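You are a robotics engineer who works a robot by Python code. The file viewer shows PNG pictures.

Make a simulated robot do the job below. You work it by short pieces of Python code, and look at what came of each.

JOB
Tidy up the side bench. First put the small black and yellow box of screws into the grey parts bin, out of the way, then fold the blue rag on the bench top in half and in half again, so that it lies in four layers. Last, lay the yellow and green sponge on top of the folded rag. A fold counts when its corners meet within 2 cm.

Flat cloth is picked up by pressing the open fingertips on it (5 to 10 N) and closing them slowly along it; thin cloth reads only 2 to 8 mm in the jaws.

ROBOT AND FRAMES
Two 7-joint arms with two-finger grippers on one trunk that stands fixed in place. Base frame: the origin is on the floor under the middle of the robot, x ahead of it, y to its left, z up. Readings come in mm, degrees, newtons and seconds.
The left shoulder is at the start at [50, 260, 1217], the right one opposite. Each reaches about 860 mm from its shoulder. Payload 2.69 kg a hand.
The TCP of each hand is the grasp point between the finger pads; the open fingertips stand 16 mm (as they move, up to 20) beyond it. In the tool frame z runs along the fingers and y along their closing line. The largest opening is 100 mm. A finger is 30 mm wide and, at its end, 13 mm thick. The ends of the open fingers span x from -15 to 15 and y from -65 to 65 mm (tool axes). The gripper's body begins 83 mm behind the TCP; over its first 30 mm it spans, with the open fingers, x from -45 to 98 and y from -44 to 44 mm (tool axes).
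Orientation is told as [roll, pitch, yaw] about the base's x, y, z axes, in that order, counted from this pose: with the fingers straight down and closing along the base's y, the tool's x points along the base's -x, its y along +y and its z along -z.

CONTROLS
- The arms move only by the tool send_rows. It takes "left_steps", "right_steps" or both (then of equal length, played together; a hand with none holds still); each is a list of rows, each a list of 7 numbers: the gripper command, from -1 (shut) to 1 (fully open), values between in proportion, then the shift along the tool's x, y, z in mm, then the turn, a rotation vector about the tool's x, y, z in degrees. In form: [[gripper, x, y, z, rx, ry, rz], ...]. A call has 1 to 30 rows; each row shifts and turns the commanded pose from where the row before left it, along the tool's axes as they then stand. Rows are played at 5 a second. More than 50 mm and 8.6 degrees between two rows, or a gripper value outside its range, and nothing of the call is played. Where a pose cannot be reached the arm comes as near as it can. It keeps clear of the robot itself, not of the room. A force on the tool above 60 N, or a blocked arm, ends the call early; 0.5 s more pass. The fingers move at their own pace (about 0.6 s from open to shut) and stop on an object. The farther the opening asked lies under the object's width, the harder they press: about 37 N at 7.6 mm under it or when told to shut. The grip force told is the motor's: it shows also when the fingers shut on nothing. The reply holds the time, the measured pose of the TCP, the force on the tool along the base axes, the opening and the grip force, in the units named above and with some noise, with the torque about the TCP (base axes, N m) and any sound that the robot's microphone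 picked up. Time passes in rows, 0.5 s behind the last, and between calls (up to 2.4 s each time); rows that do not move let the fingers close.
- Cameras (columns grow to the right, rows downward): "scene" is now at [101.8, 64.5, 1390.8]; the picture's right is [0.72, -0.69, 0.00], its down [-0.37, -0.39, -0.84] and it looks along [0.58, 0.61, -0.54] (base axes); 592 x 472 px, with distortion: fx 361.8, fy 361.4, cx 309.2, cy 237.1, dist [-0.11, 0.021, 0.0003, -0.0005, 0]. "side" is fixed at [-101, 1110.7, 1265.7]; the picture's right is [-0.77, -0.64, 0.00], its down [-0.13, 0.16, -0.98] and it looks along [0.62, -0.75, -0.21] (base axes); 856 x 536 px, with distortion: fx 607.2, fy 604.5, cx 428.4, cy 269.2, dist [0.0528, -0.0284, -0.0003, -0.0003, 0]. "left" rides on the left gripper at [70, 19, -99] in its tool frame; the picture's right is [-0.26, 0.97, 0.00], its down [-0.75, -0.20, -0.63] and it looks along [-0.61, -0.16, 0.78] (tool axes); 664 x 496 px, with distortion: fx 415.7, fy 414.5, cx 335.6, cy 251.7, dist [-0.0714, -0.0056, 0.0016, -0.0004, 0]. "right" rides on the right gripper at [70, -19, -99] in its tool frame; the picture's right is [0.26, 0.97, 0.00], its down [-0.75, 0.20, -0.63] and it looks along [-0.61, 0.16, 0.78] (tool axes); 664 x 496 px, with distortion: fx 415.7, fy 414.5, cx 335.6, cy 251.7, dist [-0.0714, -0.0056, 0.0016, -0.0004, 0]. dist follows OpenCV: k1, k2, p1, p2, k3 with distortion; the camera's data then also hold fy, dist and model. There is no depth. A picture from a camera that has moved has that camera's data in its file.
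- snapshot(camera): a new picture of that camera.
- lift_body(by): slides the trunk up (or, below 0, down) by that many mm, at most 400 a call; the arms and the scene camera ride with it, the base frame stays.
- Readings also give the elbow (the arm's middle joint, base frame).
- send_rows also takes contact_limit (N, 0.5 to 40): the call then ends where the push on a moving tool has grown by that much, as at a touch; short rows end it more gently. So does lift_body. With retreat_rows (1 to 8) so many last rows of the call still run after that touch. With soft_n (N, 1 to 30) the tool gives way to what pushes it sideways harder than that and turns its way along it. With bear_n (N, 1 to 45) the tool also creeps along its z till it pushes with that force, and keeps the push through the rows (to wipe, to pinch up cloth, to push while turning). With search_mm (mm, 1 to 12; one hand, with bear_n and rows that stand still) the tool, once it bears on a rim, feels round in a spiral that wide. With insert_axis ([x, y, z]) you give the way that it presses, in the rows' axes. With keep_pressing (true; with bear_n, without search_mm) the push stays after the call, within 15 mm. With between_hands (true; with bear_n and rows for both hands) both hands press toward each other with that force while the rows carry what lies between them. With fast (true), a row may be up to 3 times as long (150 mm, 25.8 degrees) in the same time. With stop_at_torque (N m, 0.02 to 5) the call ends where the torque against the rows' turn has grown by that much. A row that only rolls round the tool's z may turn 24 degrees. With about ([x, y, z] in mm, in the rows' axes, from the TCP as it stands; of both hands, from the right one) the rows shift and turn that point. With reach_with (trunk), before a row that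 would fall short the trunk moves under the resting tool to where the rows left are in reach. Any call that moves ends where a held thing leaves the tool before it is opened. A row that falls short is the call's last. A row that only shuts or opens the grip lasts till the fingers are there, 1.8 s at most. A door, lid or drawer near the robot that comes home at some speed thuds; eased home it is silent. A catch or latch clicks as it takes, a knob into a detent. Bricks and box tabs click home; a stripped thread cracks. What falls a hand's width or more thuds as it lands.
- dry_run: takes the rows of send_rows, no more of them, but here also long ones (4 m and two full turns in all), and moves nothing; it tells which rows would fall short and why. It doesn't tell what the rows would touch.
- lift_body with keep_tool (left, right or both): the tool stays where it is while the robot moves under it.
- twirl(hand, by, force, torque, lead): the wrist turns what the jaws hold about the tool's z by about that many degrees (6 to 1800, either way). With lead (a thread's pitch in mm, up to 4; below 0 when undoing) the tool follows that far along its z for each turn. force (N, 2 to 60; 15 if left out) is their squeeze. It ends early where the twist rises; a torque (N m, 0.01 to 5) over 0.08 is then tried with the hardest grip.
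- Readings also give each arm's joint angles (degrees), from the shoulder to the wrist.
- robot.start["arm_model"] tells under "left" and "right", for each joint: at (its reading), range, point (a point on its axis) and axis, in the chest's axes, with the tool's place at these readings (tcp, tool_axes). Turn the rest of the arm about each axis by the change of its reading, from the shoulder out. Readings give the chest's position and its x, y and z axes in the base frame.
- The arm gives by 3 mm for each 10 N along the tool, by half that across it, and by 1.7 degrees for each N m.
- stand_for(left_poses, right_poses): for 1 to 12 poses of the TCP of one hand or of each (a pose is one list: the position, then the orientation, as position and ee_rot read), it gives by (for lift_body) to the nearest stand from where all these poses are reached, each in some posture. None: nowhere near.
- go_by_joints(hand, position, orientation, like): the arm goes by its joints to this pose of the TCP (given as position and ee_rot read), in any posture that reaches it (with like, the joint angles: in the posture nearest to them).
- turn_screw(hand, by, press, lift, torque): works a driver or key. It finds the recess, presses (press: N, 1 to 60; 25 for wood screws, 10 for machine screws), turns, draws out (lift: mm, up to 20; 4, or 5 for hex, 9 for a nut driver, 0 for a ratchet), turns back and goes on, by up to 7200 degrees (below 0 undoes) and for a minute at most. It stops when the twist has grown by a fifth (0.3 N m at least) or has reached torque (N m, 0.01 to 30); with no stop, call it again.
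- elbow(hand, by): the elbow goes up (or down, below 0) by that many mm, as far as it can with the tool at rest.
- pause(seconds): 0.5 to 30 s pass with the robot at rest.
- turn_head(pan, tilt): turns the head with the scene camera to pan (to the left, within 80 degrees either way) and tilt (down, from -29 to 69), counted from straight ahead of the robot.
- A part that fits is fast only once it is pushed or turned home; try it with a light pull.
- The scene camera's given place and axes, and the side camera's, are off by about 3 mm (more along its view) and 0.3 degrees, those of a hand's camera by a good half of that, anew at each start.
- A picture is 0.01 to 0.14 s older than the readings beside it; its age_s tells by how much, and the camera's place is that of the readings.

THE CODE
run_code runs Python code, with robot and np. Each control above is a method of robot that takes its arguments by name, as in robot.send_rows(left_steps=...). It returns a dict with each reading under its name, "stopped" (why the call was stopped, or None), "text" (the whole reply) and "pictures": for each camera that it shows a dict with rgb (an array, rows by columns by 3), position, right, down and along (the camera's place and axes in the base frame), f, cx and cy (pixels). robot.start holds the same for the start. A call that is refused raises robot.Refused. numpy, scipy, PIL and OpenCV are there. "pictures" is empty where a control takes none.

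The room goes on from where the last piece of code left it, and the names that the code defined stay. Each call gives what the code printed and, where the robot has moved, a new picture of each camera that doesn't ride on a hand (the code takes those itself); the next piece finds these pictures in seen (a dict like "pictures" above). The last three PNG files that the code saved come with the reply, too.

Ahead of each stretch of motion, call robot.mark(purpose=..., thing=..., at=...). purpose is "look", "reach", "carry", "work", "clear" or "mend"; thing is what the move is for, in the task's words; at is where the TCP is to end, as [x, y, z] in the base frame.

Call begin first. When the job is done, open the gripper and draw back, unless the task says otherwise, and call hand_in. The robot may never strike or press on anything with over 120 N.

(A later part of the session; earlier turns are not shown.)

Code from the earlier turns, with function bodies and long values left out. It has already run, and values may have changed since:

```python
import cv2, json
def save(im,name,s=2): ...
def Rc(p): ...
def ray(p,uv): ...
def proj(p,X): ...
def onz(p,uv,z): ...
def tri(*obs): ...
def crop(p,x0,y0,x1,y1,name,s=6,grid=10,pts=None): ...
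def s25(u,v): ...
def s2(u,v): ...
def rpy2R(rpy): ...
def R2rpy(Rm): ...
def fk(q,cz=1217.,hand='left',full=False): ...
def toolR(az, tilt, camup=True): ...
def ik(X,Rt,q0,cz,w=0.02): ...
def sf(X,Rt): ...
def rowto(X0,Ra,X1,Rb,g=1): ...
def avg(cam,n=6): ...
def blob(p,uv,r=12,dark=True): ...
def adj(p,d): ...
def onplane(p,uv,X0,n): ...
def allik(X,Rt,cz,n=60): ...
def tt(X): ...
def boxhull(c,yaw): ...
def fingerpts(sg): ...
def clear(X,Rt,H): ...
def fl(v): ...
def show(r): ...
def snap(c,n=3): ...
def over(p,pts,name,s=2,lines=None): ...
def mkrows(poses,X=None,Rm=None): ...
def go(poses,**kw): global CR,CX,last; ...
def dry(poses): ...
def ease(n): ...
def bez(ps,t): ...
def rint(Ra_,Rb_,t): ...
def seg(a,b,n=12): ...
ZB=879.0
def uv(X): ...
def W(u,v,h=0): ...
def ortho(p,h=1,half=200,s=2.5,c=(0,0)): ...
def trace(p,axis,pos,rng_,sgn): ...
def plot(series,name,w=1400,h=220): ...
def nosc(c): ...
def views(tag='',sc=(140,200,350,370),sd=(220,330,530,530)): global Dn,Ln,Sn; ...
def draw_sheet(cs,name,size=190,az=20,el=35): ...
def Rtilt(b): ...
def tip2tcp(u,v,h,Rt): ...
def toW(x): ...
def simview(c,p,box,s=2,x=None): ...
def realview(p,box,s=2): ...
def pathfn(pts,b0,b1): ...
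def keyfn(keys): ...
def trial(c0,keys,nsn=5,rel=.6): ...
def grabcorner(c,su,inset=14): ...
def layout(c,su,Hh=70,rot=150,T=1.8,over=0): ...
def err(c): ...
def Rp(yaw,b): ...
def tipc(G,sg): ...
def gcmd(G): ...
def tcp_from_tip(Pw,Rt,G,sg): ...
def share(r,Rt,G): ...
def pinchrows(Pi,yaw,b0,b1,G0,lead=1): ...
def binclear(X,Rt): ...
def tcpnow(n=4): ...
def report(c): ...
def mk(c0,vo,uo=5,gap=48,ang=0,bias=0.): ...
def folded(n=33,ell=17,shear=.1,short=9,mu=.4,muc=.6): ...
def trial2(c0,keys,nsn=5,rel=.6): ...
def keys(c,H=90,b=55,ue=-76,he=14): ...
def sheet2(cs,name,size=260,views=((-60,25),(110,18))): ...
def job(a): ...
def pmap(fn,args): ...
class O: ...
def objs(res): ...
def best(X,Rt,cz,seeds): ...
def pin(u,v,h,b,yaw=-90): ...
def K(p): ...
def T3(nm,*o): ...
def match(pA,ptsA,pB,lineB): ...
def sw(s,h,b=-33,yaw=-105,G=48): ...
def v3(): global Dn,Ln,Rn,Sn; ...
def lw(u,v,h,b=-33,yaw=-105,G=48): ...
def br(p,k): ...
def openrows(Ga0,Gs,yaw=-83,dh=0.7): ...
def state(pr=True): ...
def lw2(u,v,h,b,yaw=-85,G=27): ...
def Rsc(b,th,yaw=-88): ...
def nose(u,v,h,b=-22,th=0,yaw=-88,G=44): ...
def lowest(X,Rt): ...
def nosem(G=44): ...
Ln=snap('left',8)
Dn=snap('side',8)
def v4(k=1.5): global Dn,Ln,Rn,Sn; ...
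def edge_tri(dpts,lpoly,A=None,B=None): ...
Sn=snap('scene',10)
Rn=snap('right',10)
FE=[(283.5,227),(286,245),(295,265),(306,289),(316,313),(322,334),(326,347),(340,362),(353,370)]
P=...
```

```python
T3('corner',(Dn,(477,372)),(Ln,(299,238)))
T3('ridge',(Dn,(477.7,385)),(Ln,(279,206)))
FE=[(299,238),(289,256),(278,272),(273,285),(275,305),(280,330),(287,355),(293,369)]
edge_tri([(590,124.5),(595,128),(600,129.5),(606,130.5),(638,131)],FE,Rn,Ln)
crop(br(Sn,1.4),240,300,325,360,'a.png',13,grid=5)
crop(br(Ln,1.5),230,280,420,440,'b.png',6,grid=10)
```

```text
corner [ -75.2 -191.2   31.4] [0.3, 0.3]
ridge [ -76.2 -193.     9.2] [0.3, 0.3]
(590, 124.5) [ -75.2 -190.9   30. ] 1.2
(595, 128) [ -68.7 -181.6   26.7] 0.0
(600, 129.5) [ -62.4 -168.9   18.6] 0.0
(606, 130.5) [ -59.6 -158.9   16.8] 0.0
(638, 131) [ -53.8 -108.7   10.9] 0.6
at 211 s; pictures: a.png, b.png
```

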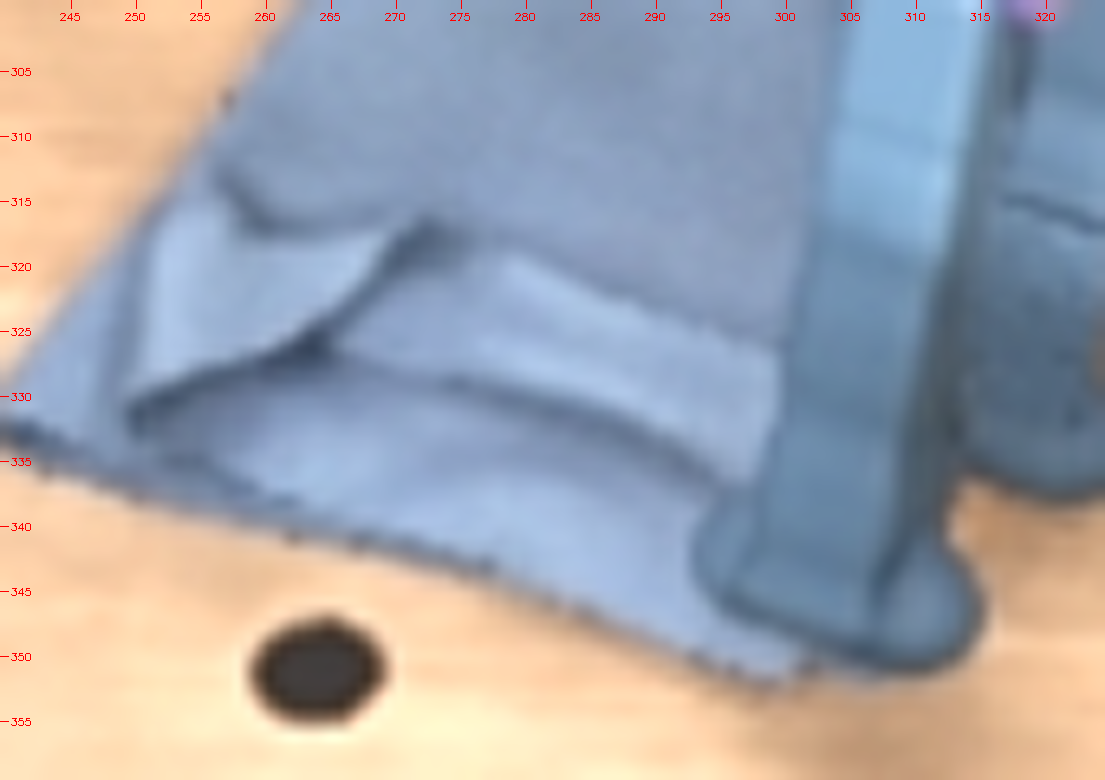

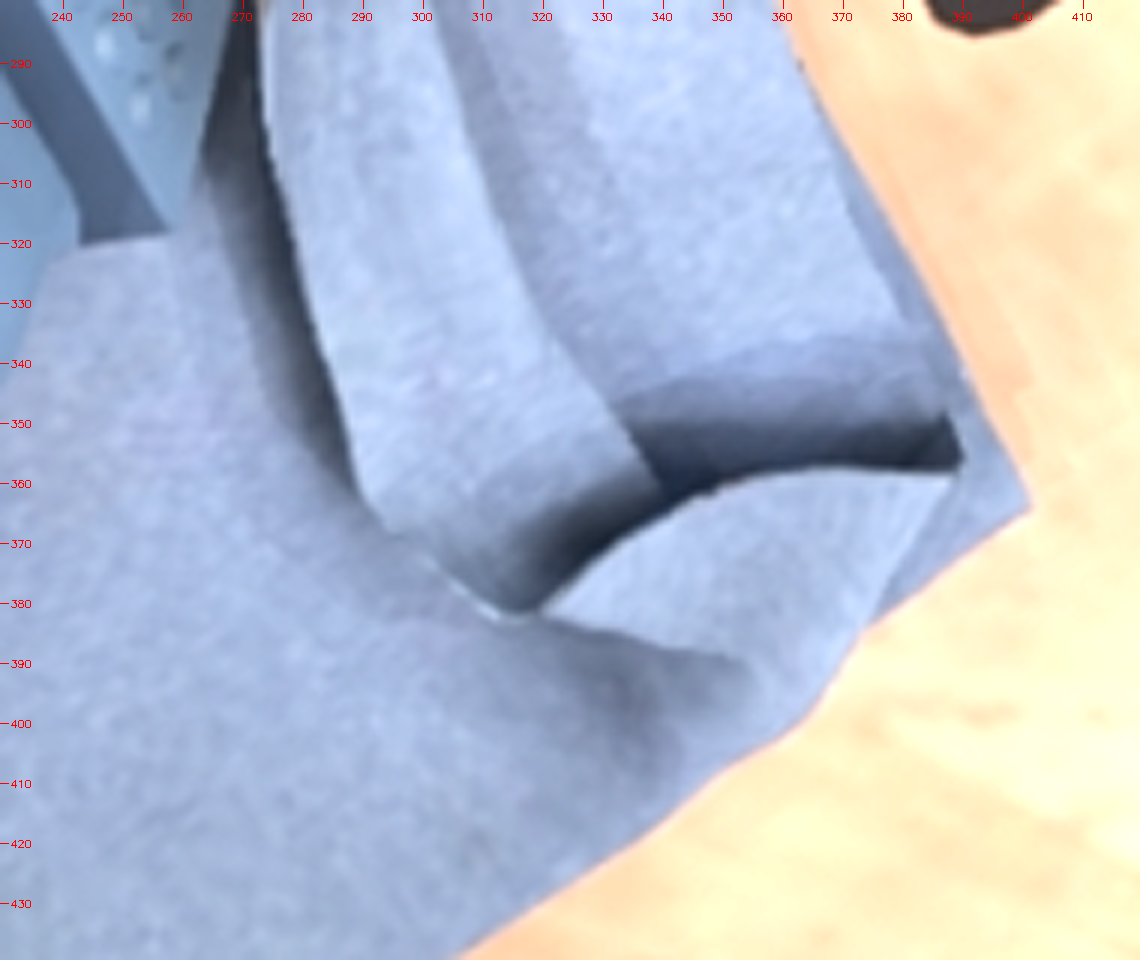

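```python
P=[nose(u,v,h,-26,0,-88) for u,v,h in [(-66.5,-189.5,23.5),(-69.5,-188.5,21.8),(-72,-187.3,19.8),(-74.5,-185.5,17.8),(-76.5,-183,16.2),(-77.5,-179.5,15.3),(-78,-175.5,15)]]
robot.mark(purpose='mend',thing='blue rag',at=[float(a) for a in P[-1][1]])
go(P);print(nosem());v4();crop(br(Sn,1.4),235,295,325,365,'c.png',12,grid=5)
```

```text
stopped None; time 212.5; left_position [381.6, 373.7, 918.5]; left_ee_rot [25.9, -0.2, 112.3]; left_wrist_force [-0.2, -0.1, 0.1]; left_ft_torque [0.0, 0.03, 0.0]; left_finger_gap 43.6; left_gripper_force 0.0; left_joint angles [91.4, 65.9, -111.5, 98.4, -71.6, 86.0, -39.3]; left_elbow [201.6, 554.6, 1215.7]; chest position [1.0, -0.4, 1217.6]; ["left joints allow a turn about the tool's z of: [130.0, -210.0]"]
[ -78.9 -175.9   15.7]
at 212 s; pictures: scene, side, a.png, b.png, c.png
```

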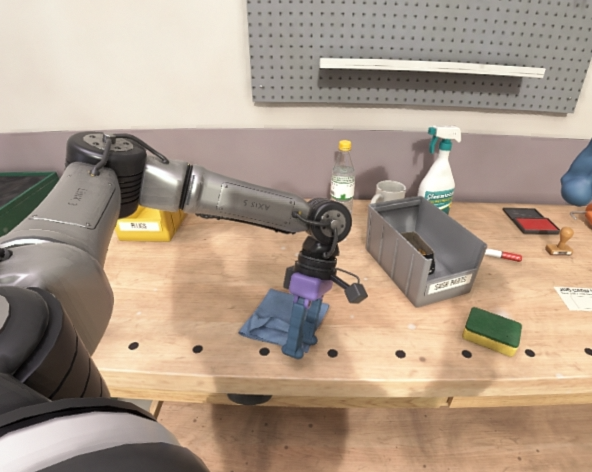

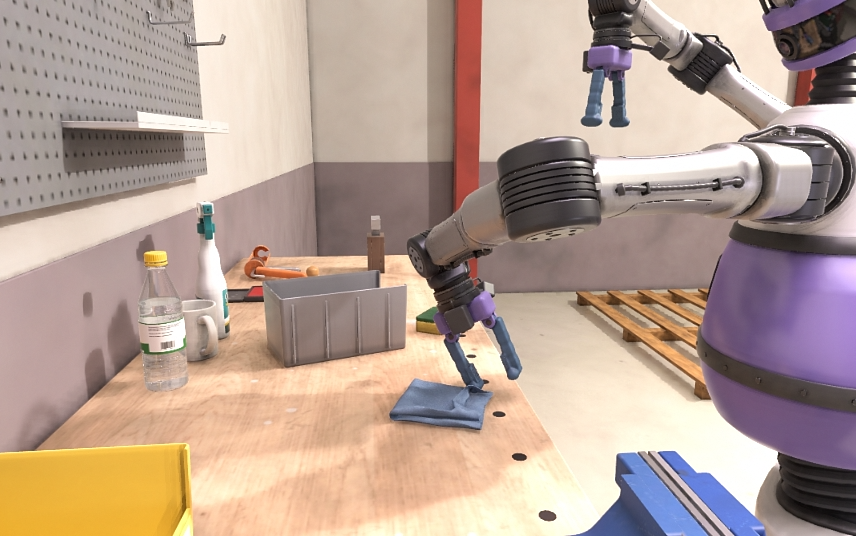

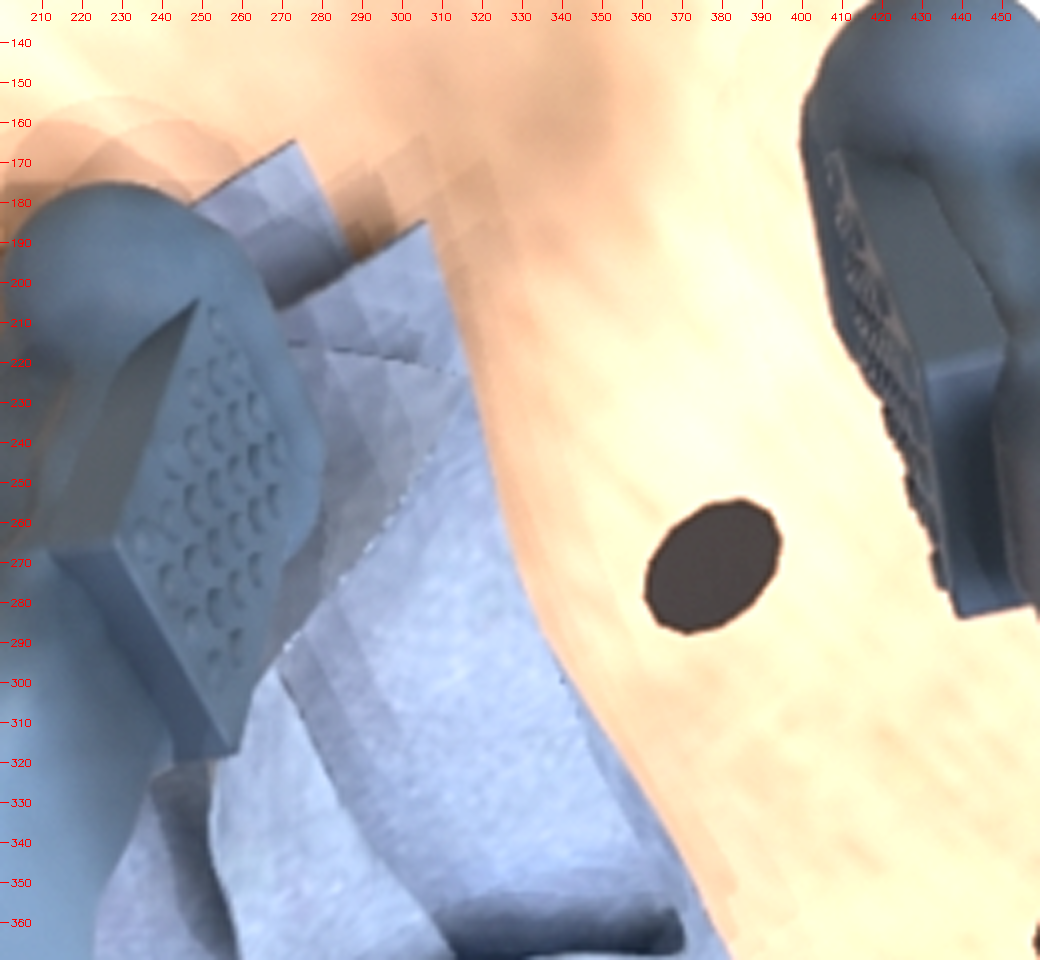

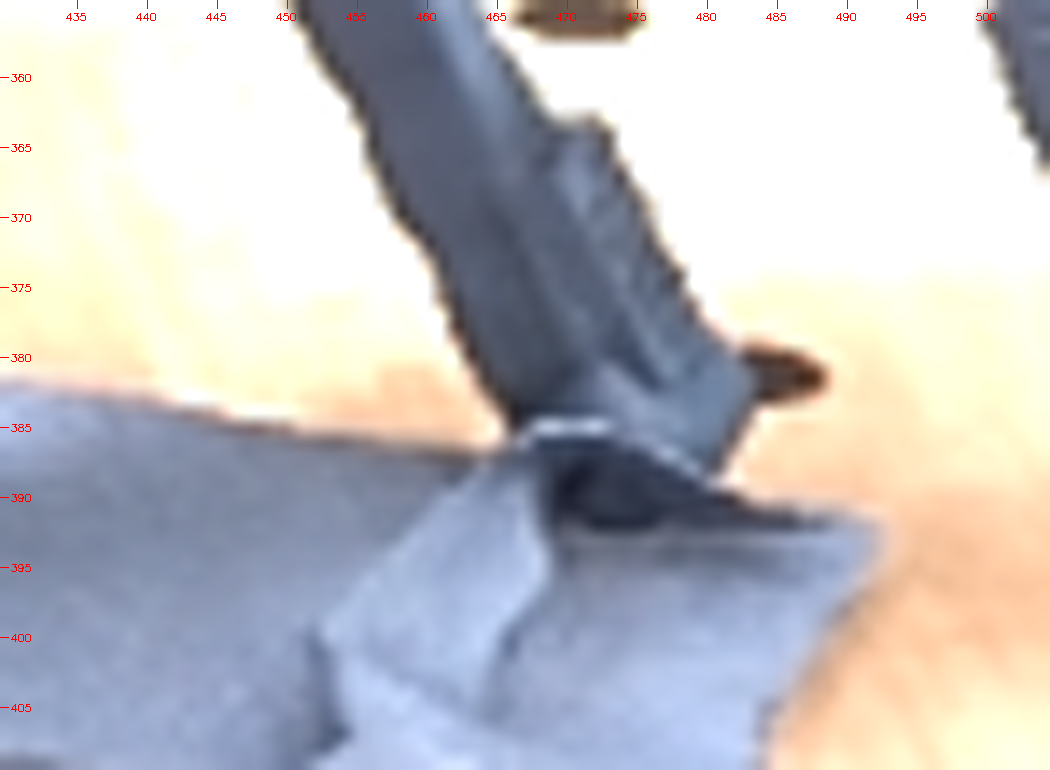

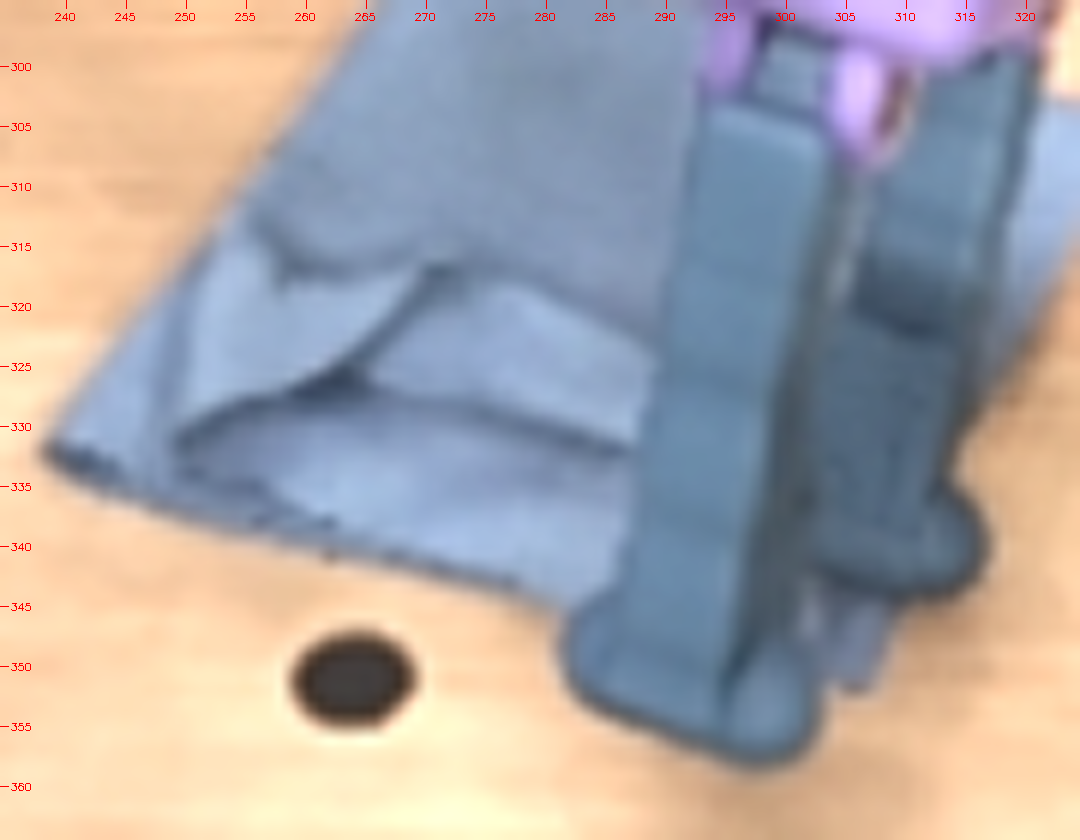

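```python
T3('corner',(Dn,(488,392)),(Ln,(317,224)))
P=[nose(u,v,h,-26,0,-88) for u,v,h in [(-76,-173,14.7),(-73,-169.5,14.4),(-70.5,-165,14.2),(-69,-160,14.2),(-68.5,-155,14.2),(-68.5,-150,14.2),(-69,-146,14.2)]]
robot.mark(purpose='mend',thing='blue rag',at=[float(a) for a in P[-1][1]])
go(P);print(nosem())
def v5(k=1.5):
    global Ln,Dn,Sn,Rn
    Ln=snap('left',4);Dn=snap('side',6);Sn=snap('scene',6);Rn=snap('right',4)
    crop(br(Ln,k),160,70,460,410,'a.png',3,grid=10);crop(br(Dn,1.3),425,365,505,435,'b.png',13,grid=5)
    crop(br(Sn,1.4),230,285,335,365,'c.png',10,grid=5)
v5()
```

```text
corner [ -99.9 -169.1   10.8] [1.3, 1.3]
stopped None; time 214.1; left_position [379.3, 404.9, 915.0]; left_ee_rot [25.9, -0.2, 112.3]; left_wrist_force [1.2, -0.4, -0.1]; left_ft_torque [-0.01, -0.02, -0.01]; left_finger_gap 43.6; left_gripper_force 0.0; left_joint angles [90.9, 68.5, -111.3, 95.9, -72.4, 87.3, -43.9]; left_elbow [192.1, 561.0, 1212.7]; chest position [1.0, -0.3, 1217.6]; ["left joints allow a turn about the tool's z of: [130.0, -220.0]"]
[ -70.1 -145.9   12.2]
at 214 s; pictures: scene, side, a.png, b.png, c.png
```

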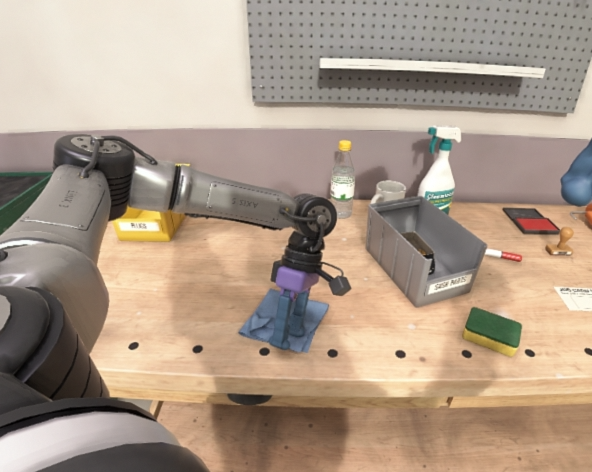

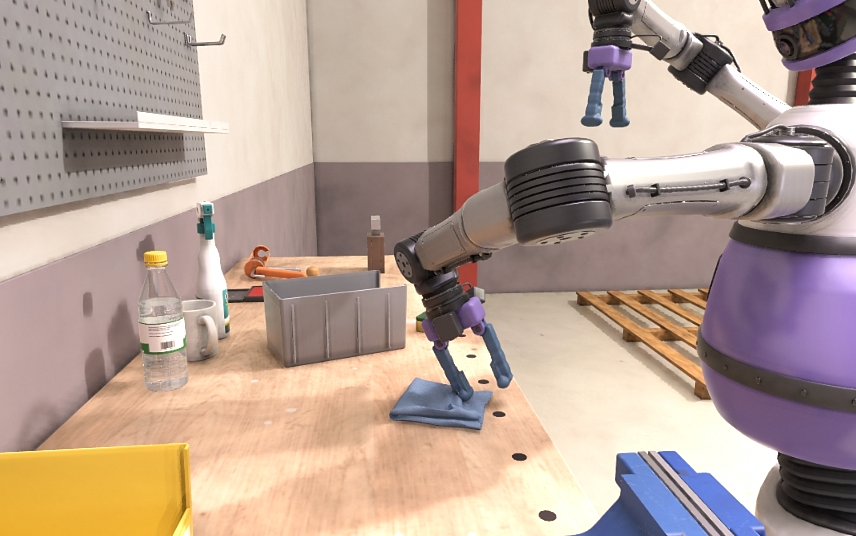

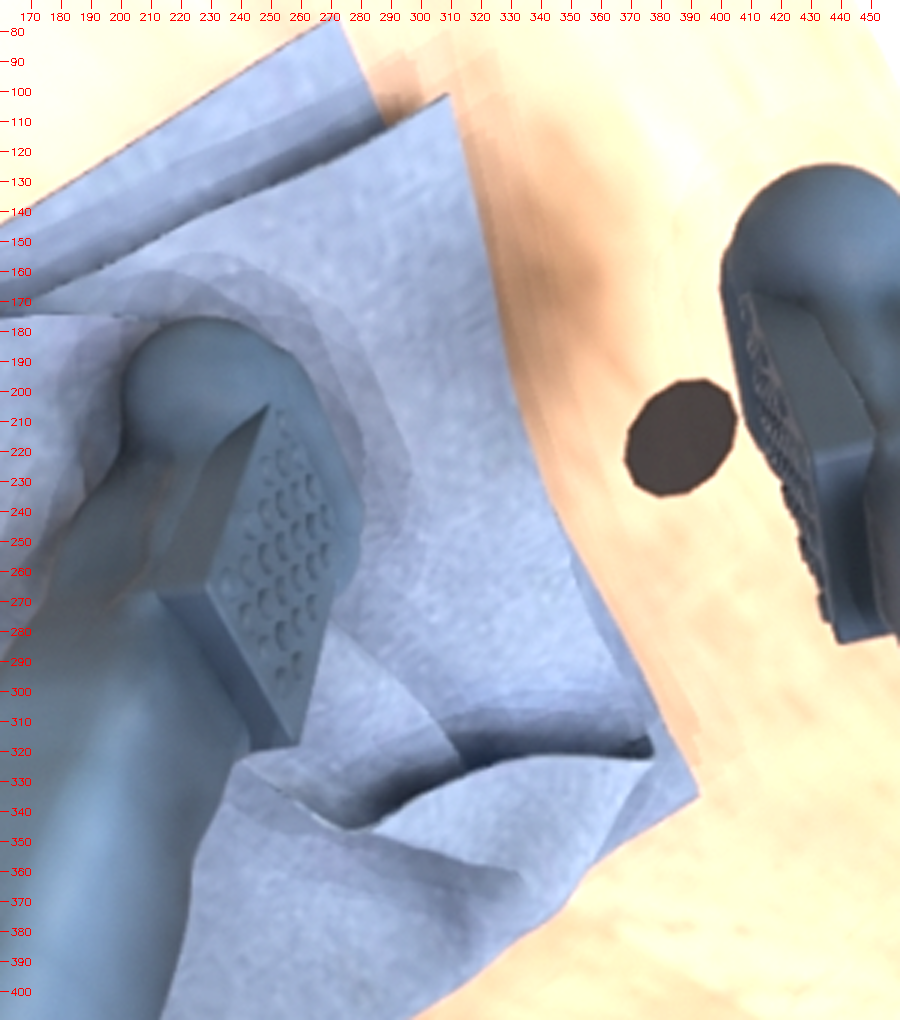

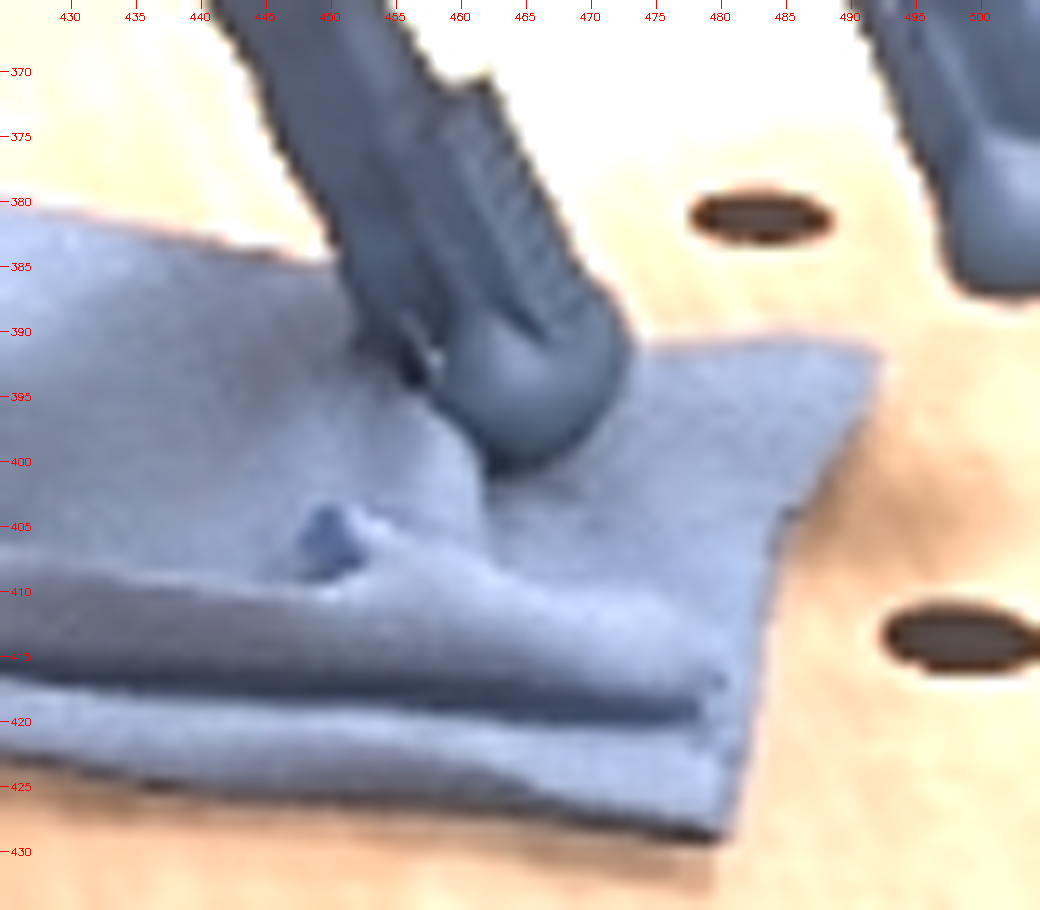

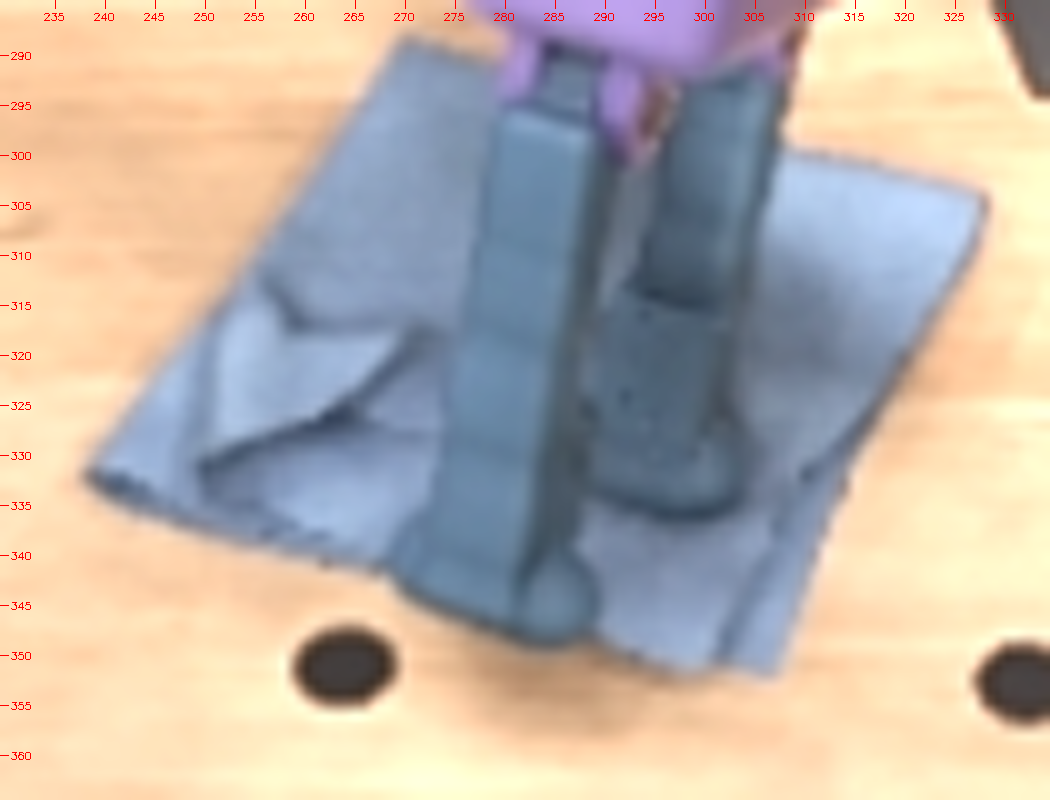

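```python
Ln=snap('left',8);Dn=snap('side',10);Rn=snap('right',10)
crop(br(Rn,1.4),560,80,664,190,'c.png',9,grid=5)
crop(br(Ln,1.6),60,120,330,380,'a.png',4,grid=10)
crop(br(Dn,1.5),440,378,480,412,'b.png',26,grid=5)
```

```text
at 214 s; pictures: c.png, a.png, b.png
```

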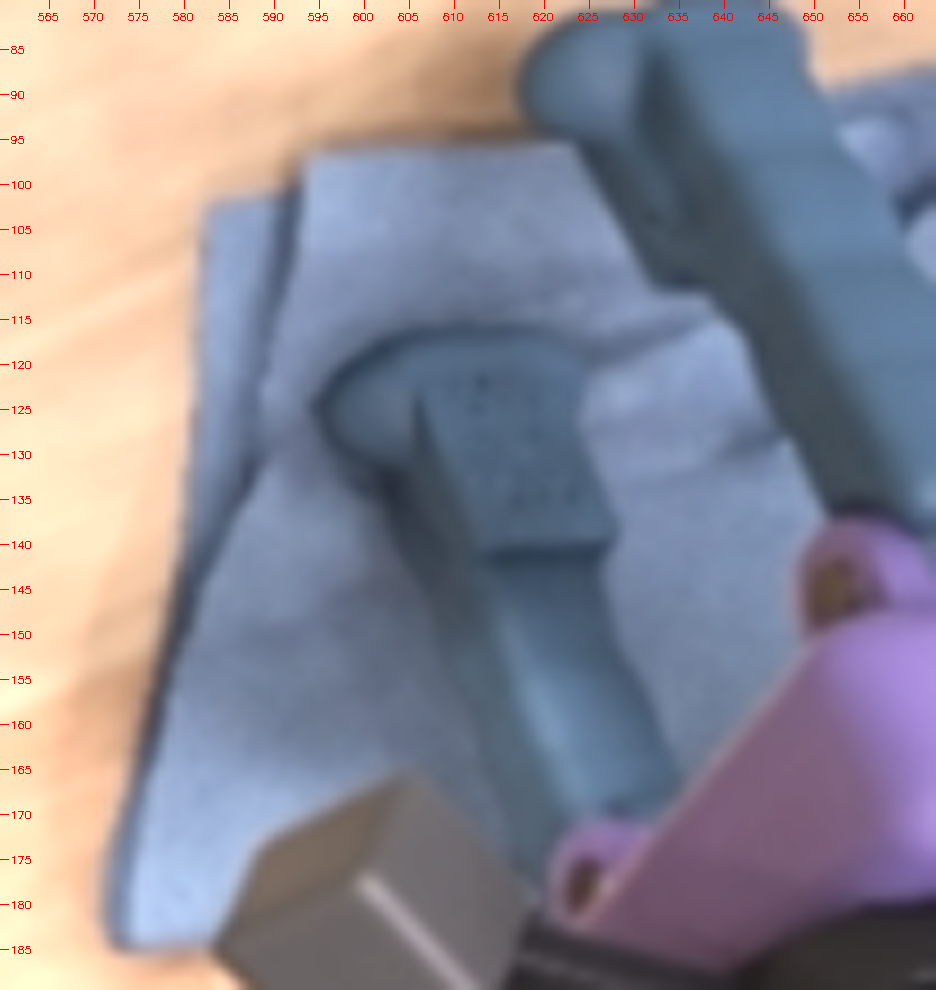

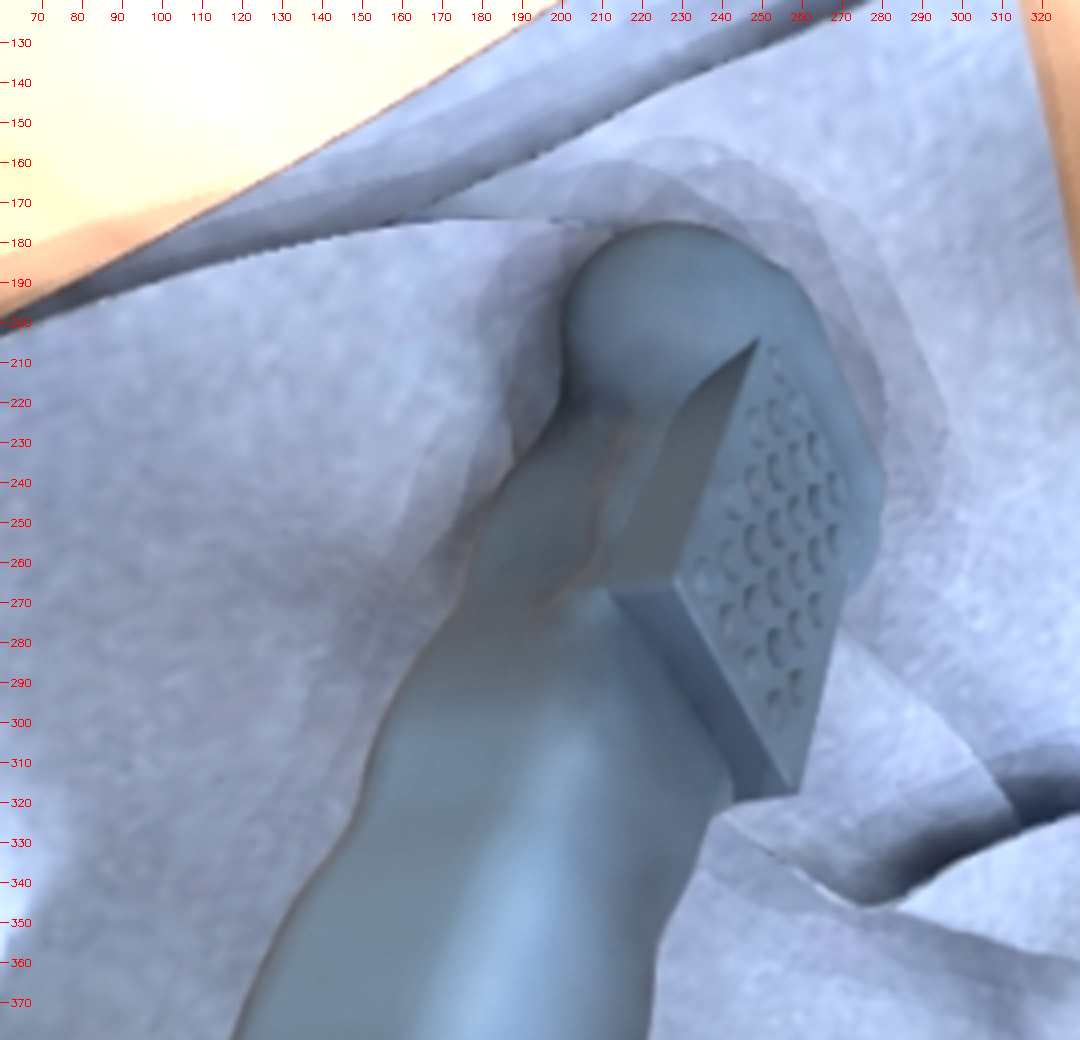

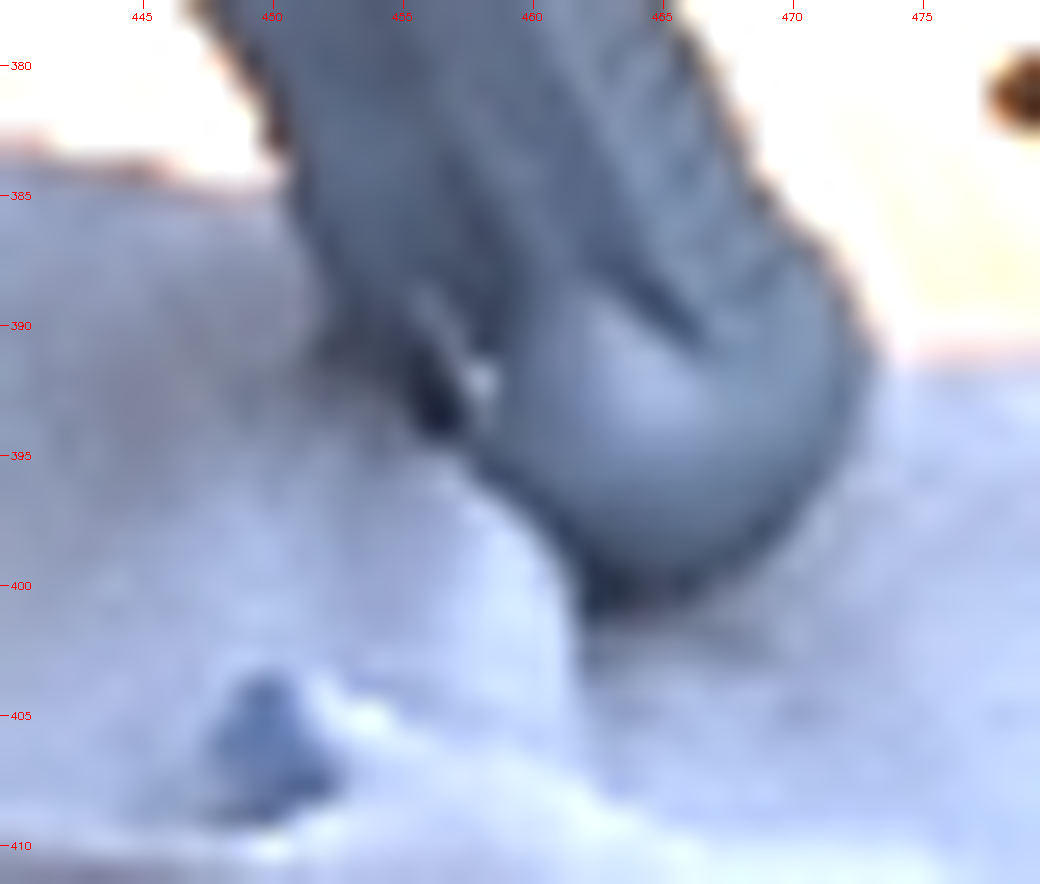

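```python
P=[nose(u,v,h,-26,0,-88) for u,v,h in [(-69,-148,13.8),(-69,-151,13.2),(-69,-155,12.9),(-69.5,-159,12.8),(-70.5,-162,12.8)]]
robot.mark(purpose='mend',thing='blue rag',at=[float(a) for a in P[-1][1]])
go(P);print(nosem())
def v6(k=1.6):
    global Ln,Dn,Sn,Rn
    Ln=snap('left',4);Dn=snap('side',8);Sn=snap('scene',6);Rn=snap('right',8)
    crop(br(Ln,k),100,90,420,410,'a.png',3,grid=10);crop(br(Dn,1.4),435,370,500,425,'b.png',16,grid=5)
    crop(br(Rn,1.4),560,80,664,190,'c.png',9,grid=5)
v6()
```

```text
stopped None; time 215.4; left_position [385.0, 391.2, 915.9]; left_ee_rot [25.9, -0.2, 112.3]; left_wrist_force [-0.4, -0.1, 0.6]; left_ft_torque [-0.01, -0.05, 0.0]; left_finger_gap 43.6; left_gripper_force 0.1; left_joint angles [90.5, 66.7, -110.9, 96.2, -72.1, 86.7, -41.9]; left_elbow [198.7, 556.2, 1210.5]; chest position [1.0, -0.4, 1217.6]; ["left joints allow a turn about the tool's z of: [130.0, -220.0]"]
[ -69.6 -160.7   13.1]
at 215 s; pictures: scene, side, a.png, b.png, c.png
```

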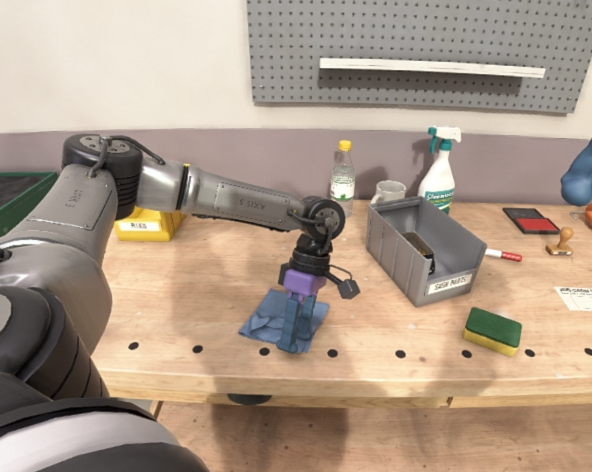

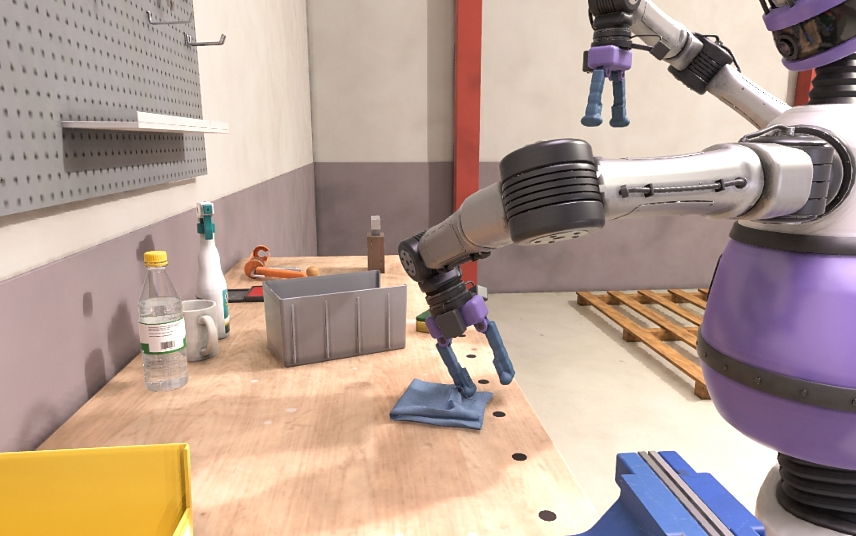

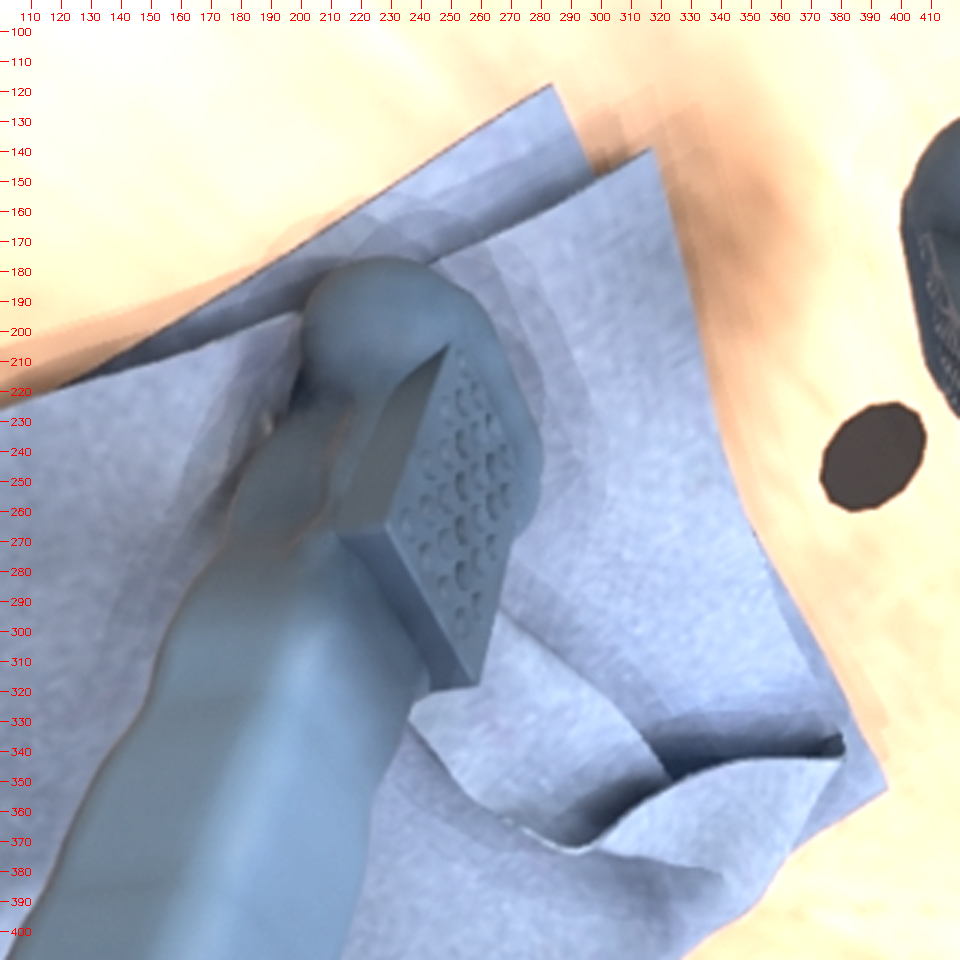

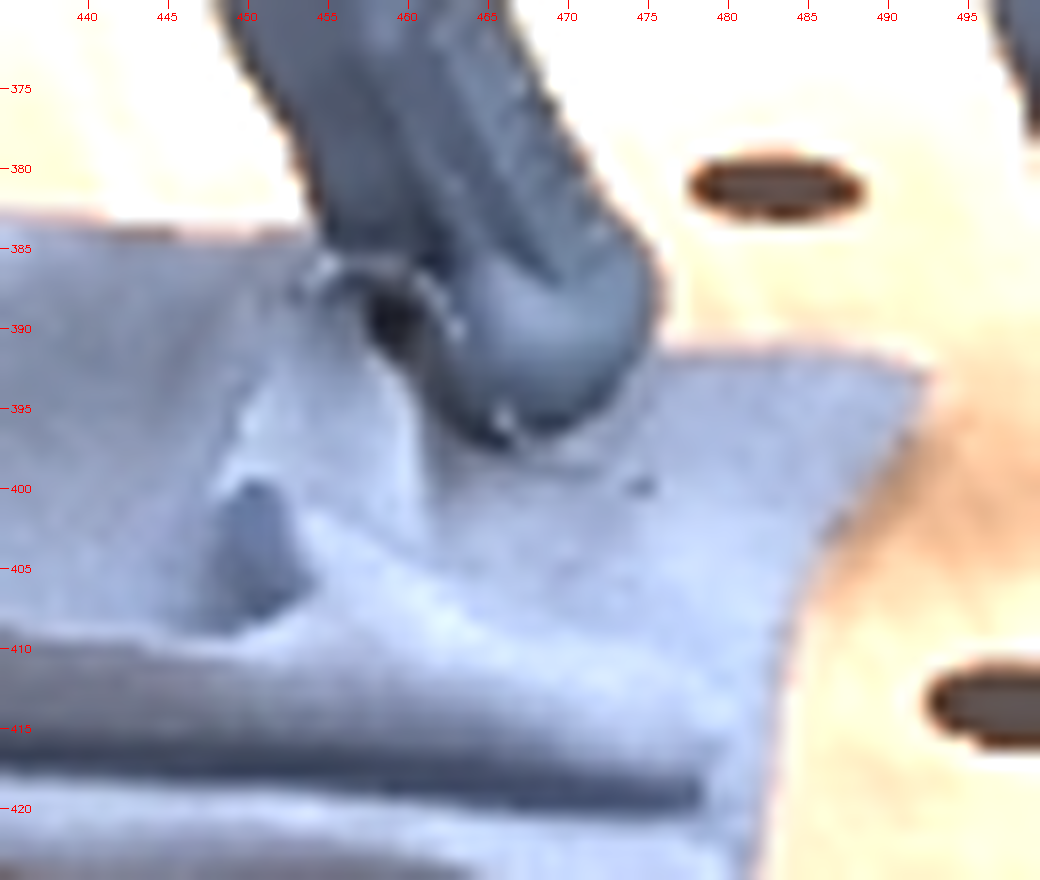

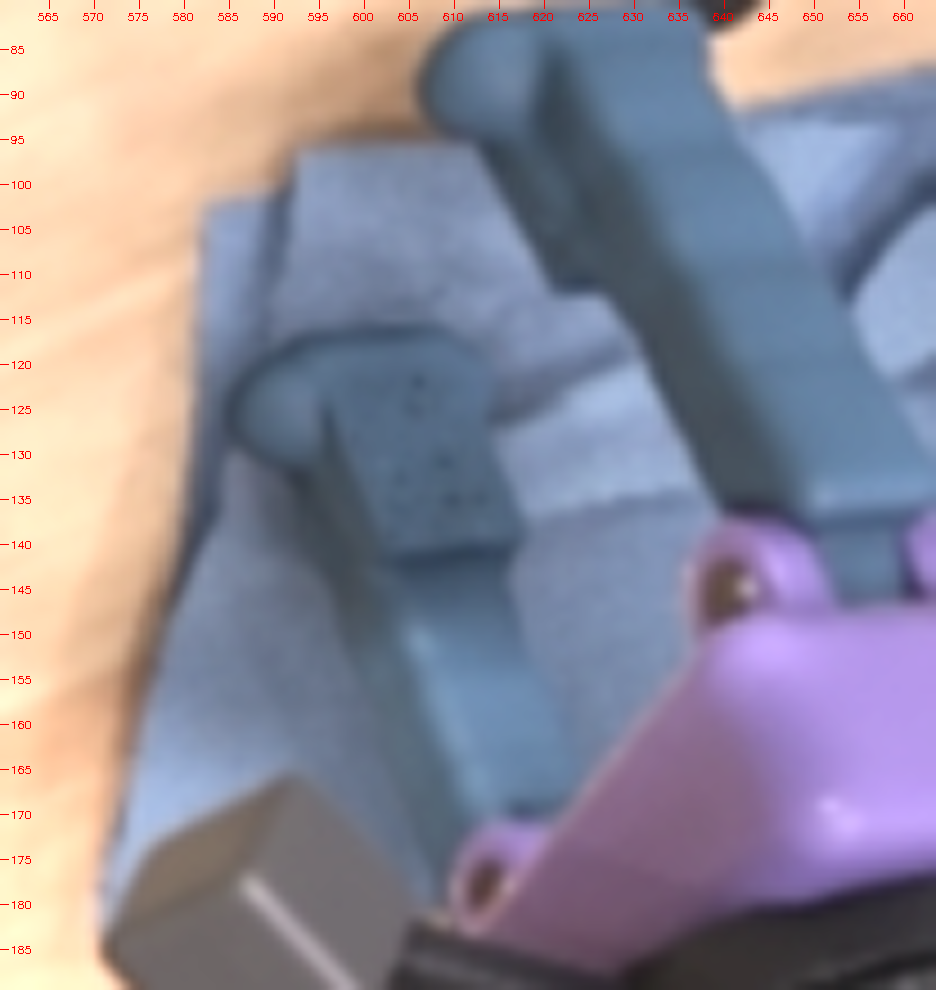

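```python
Ln=snap('left',12);Dn=snap('side',12);Sn=snap('scene',12)
def enh(p,lo,k):
    g=cv2.cvtColor(p['rgb'],cv2.COLOR_RGB2GRAY).astype(float);q=dict(p);q['rgb']=np.repeat(np.clip((g-lo)*k,0,255).astype(np.uint8)[...,None],3,2);return q
crop(enh(Ln,85,4),220,190,380,380,'a.png',5,grid=10)
crop(enh(Dn,70,3.5),445,378,495,412,'b.png',22,grid=5)
crop(br(Sn,1.4),230,285,335,365,'c.png',10,grid=5)
for h in (3,6,9): X=onz(Dn,(474.8,400),ZB+h);print(np.round(uv(X),1),np.round(proj(Ln,X),0))
for h in (3,6,9): X=onz(Dn,(466,396),ZB+h);print(np.round(uv(X),1),np.round(proj(Ln,X),0))
```

```text
[ -82.9 -150.8    3. ] [[292. 241.]]
[ -84.6 -144.4    6. ] [[304. 256.]]
[ -86.2 -137.9    9. ] [[315. 270.]]
[ -66.6 -160.5    3. ] [[244. 239.]]
[ -68.4 -154.     6. ] [[257. 255.]]
[ -70.1 -147.4    9. ] [[270. 270.]]
at 215 s; pictures: a.png, b.png, c.png
```

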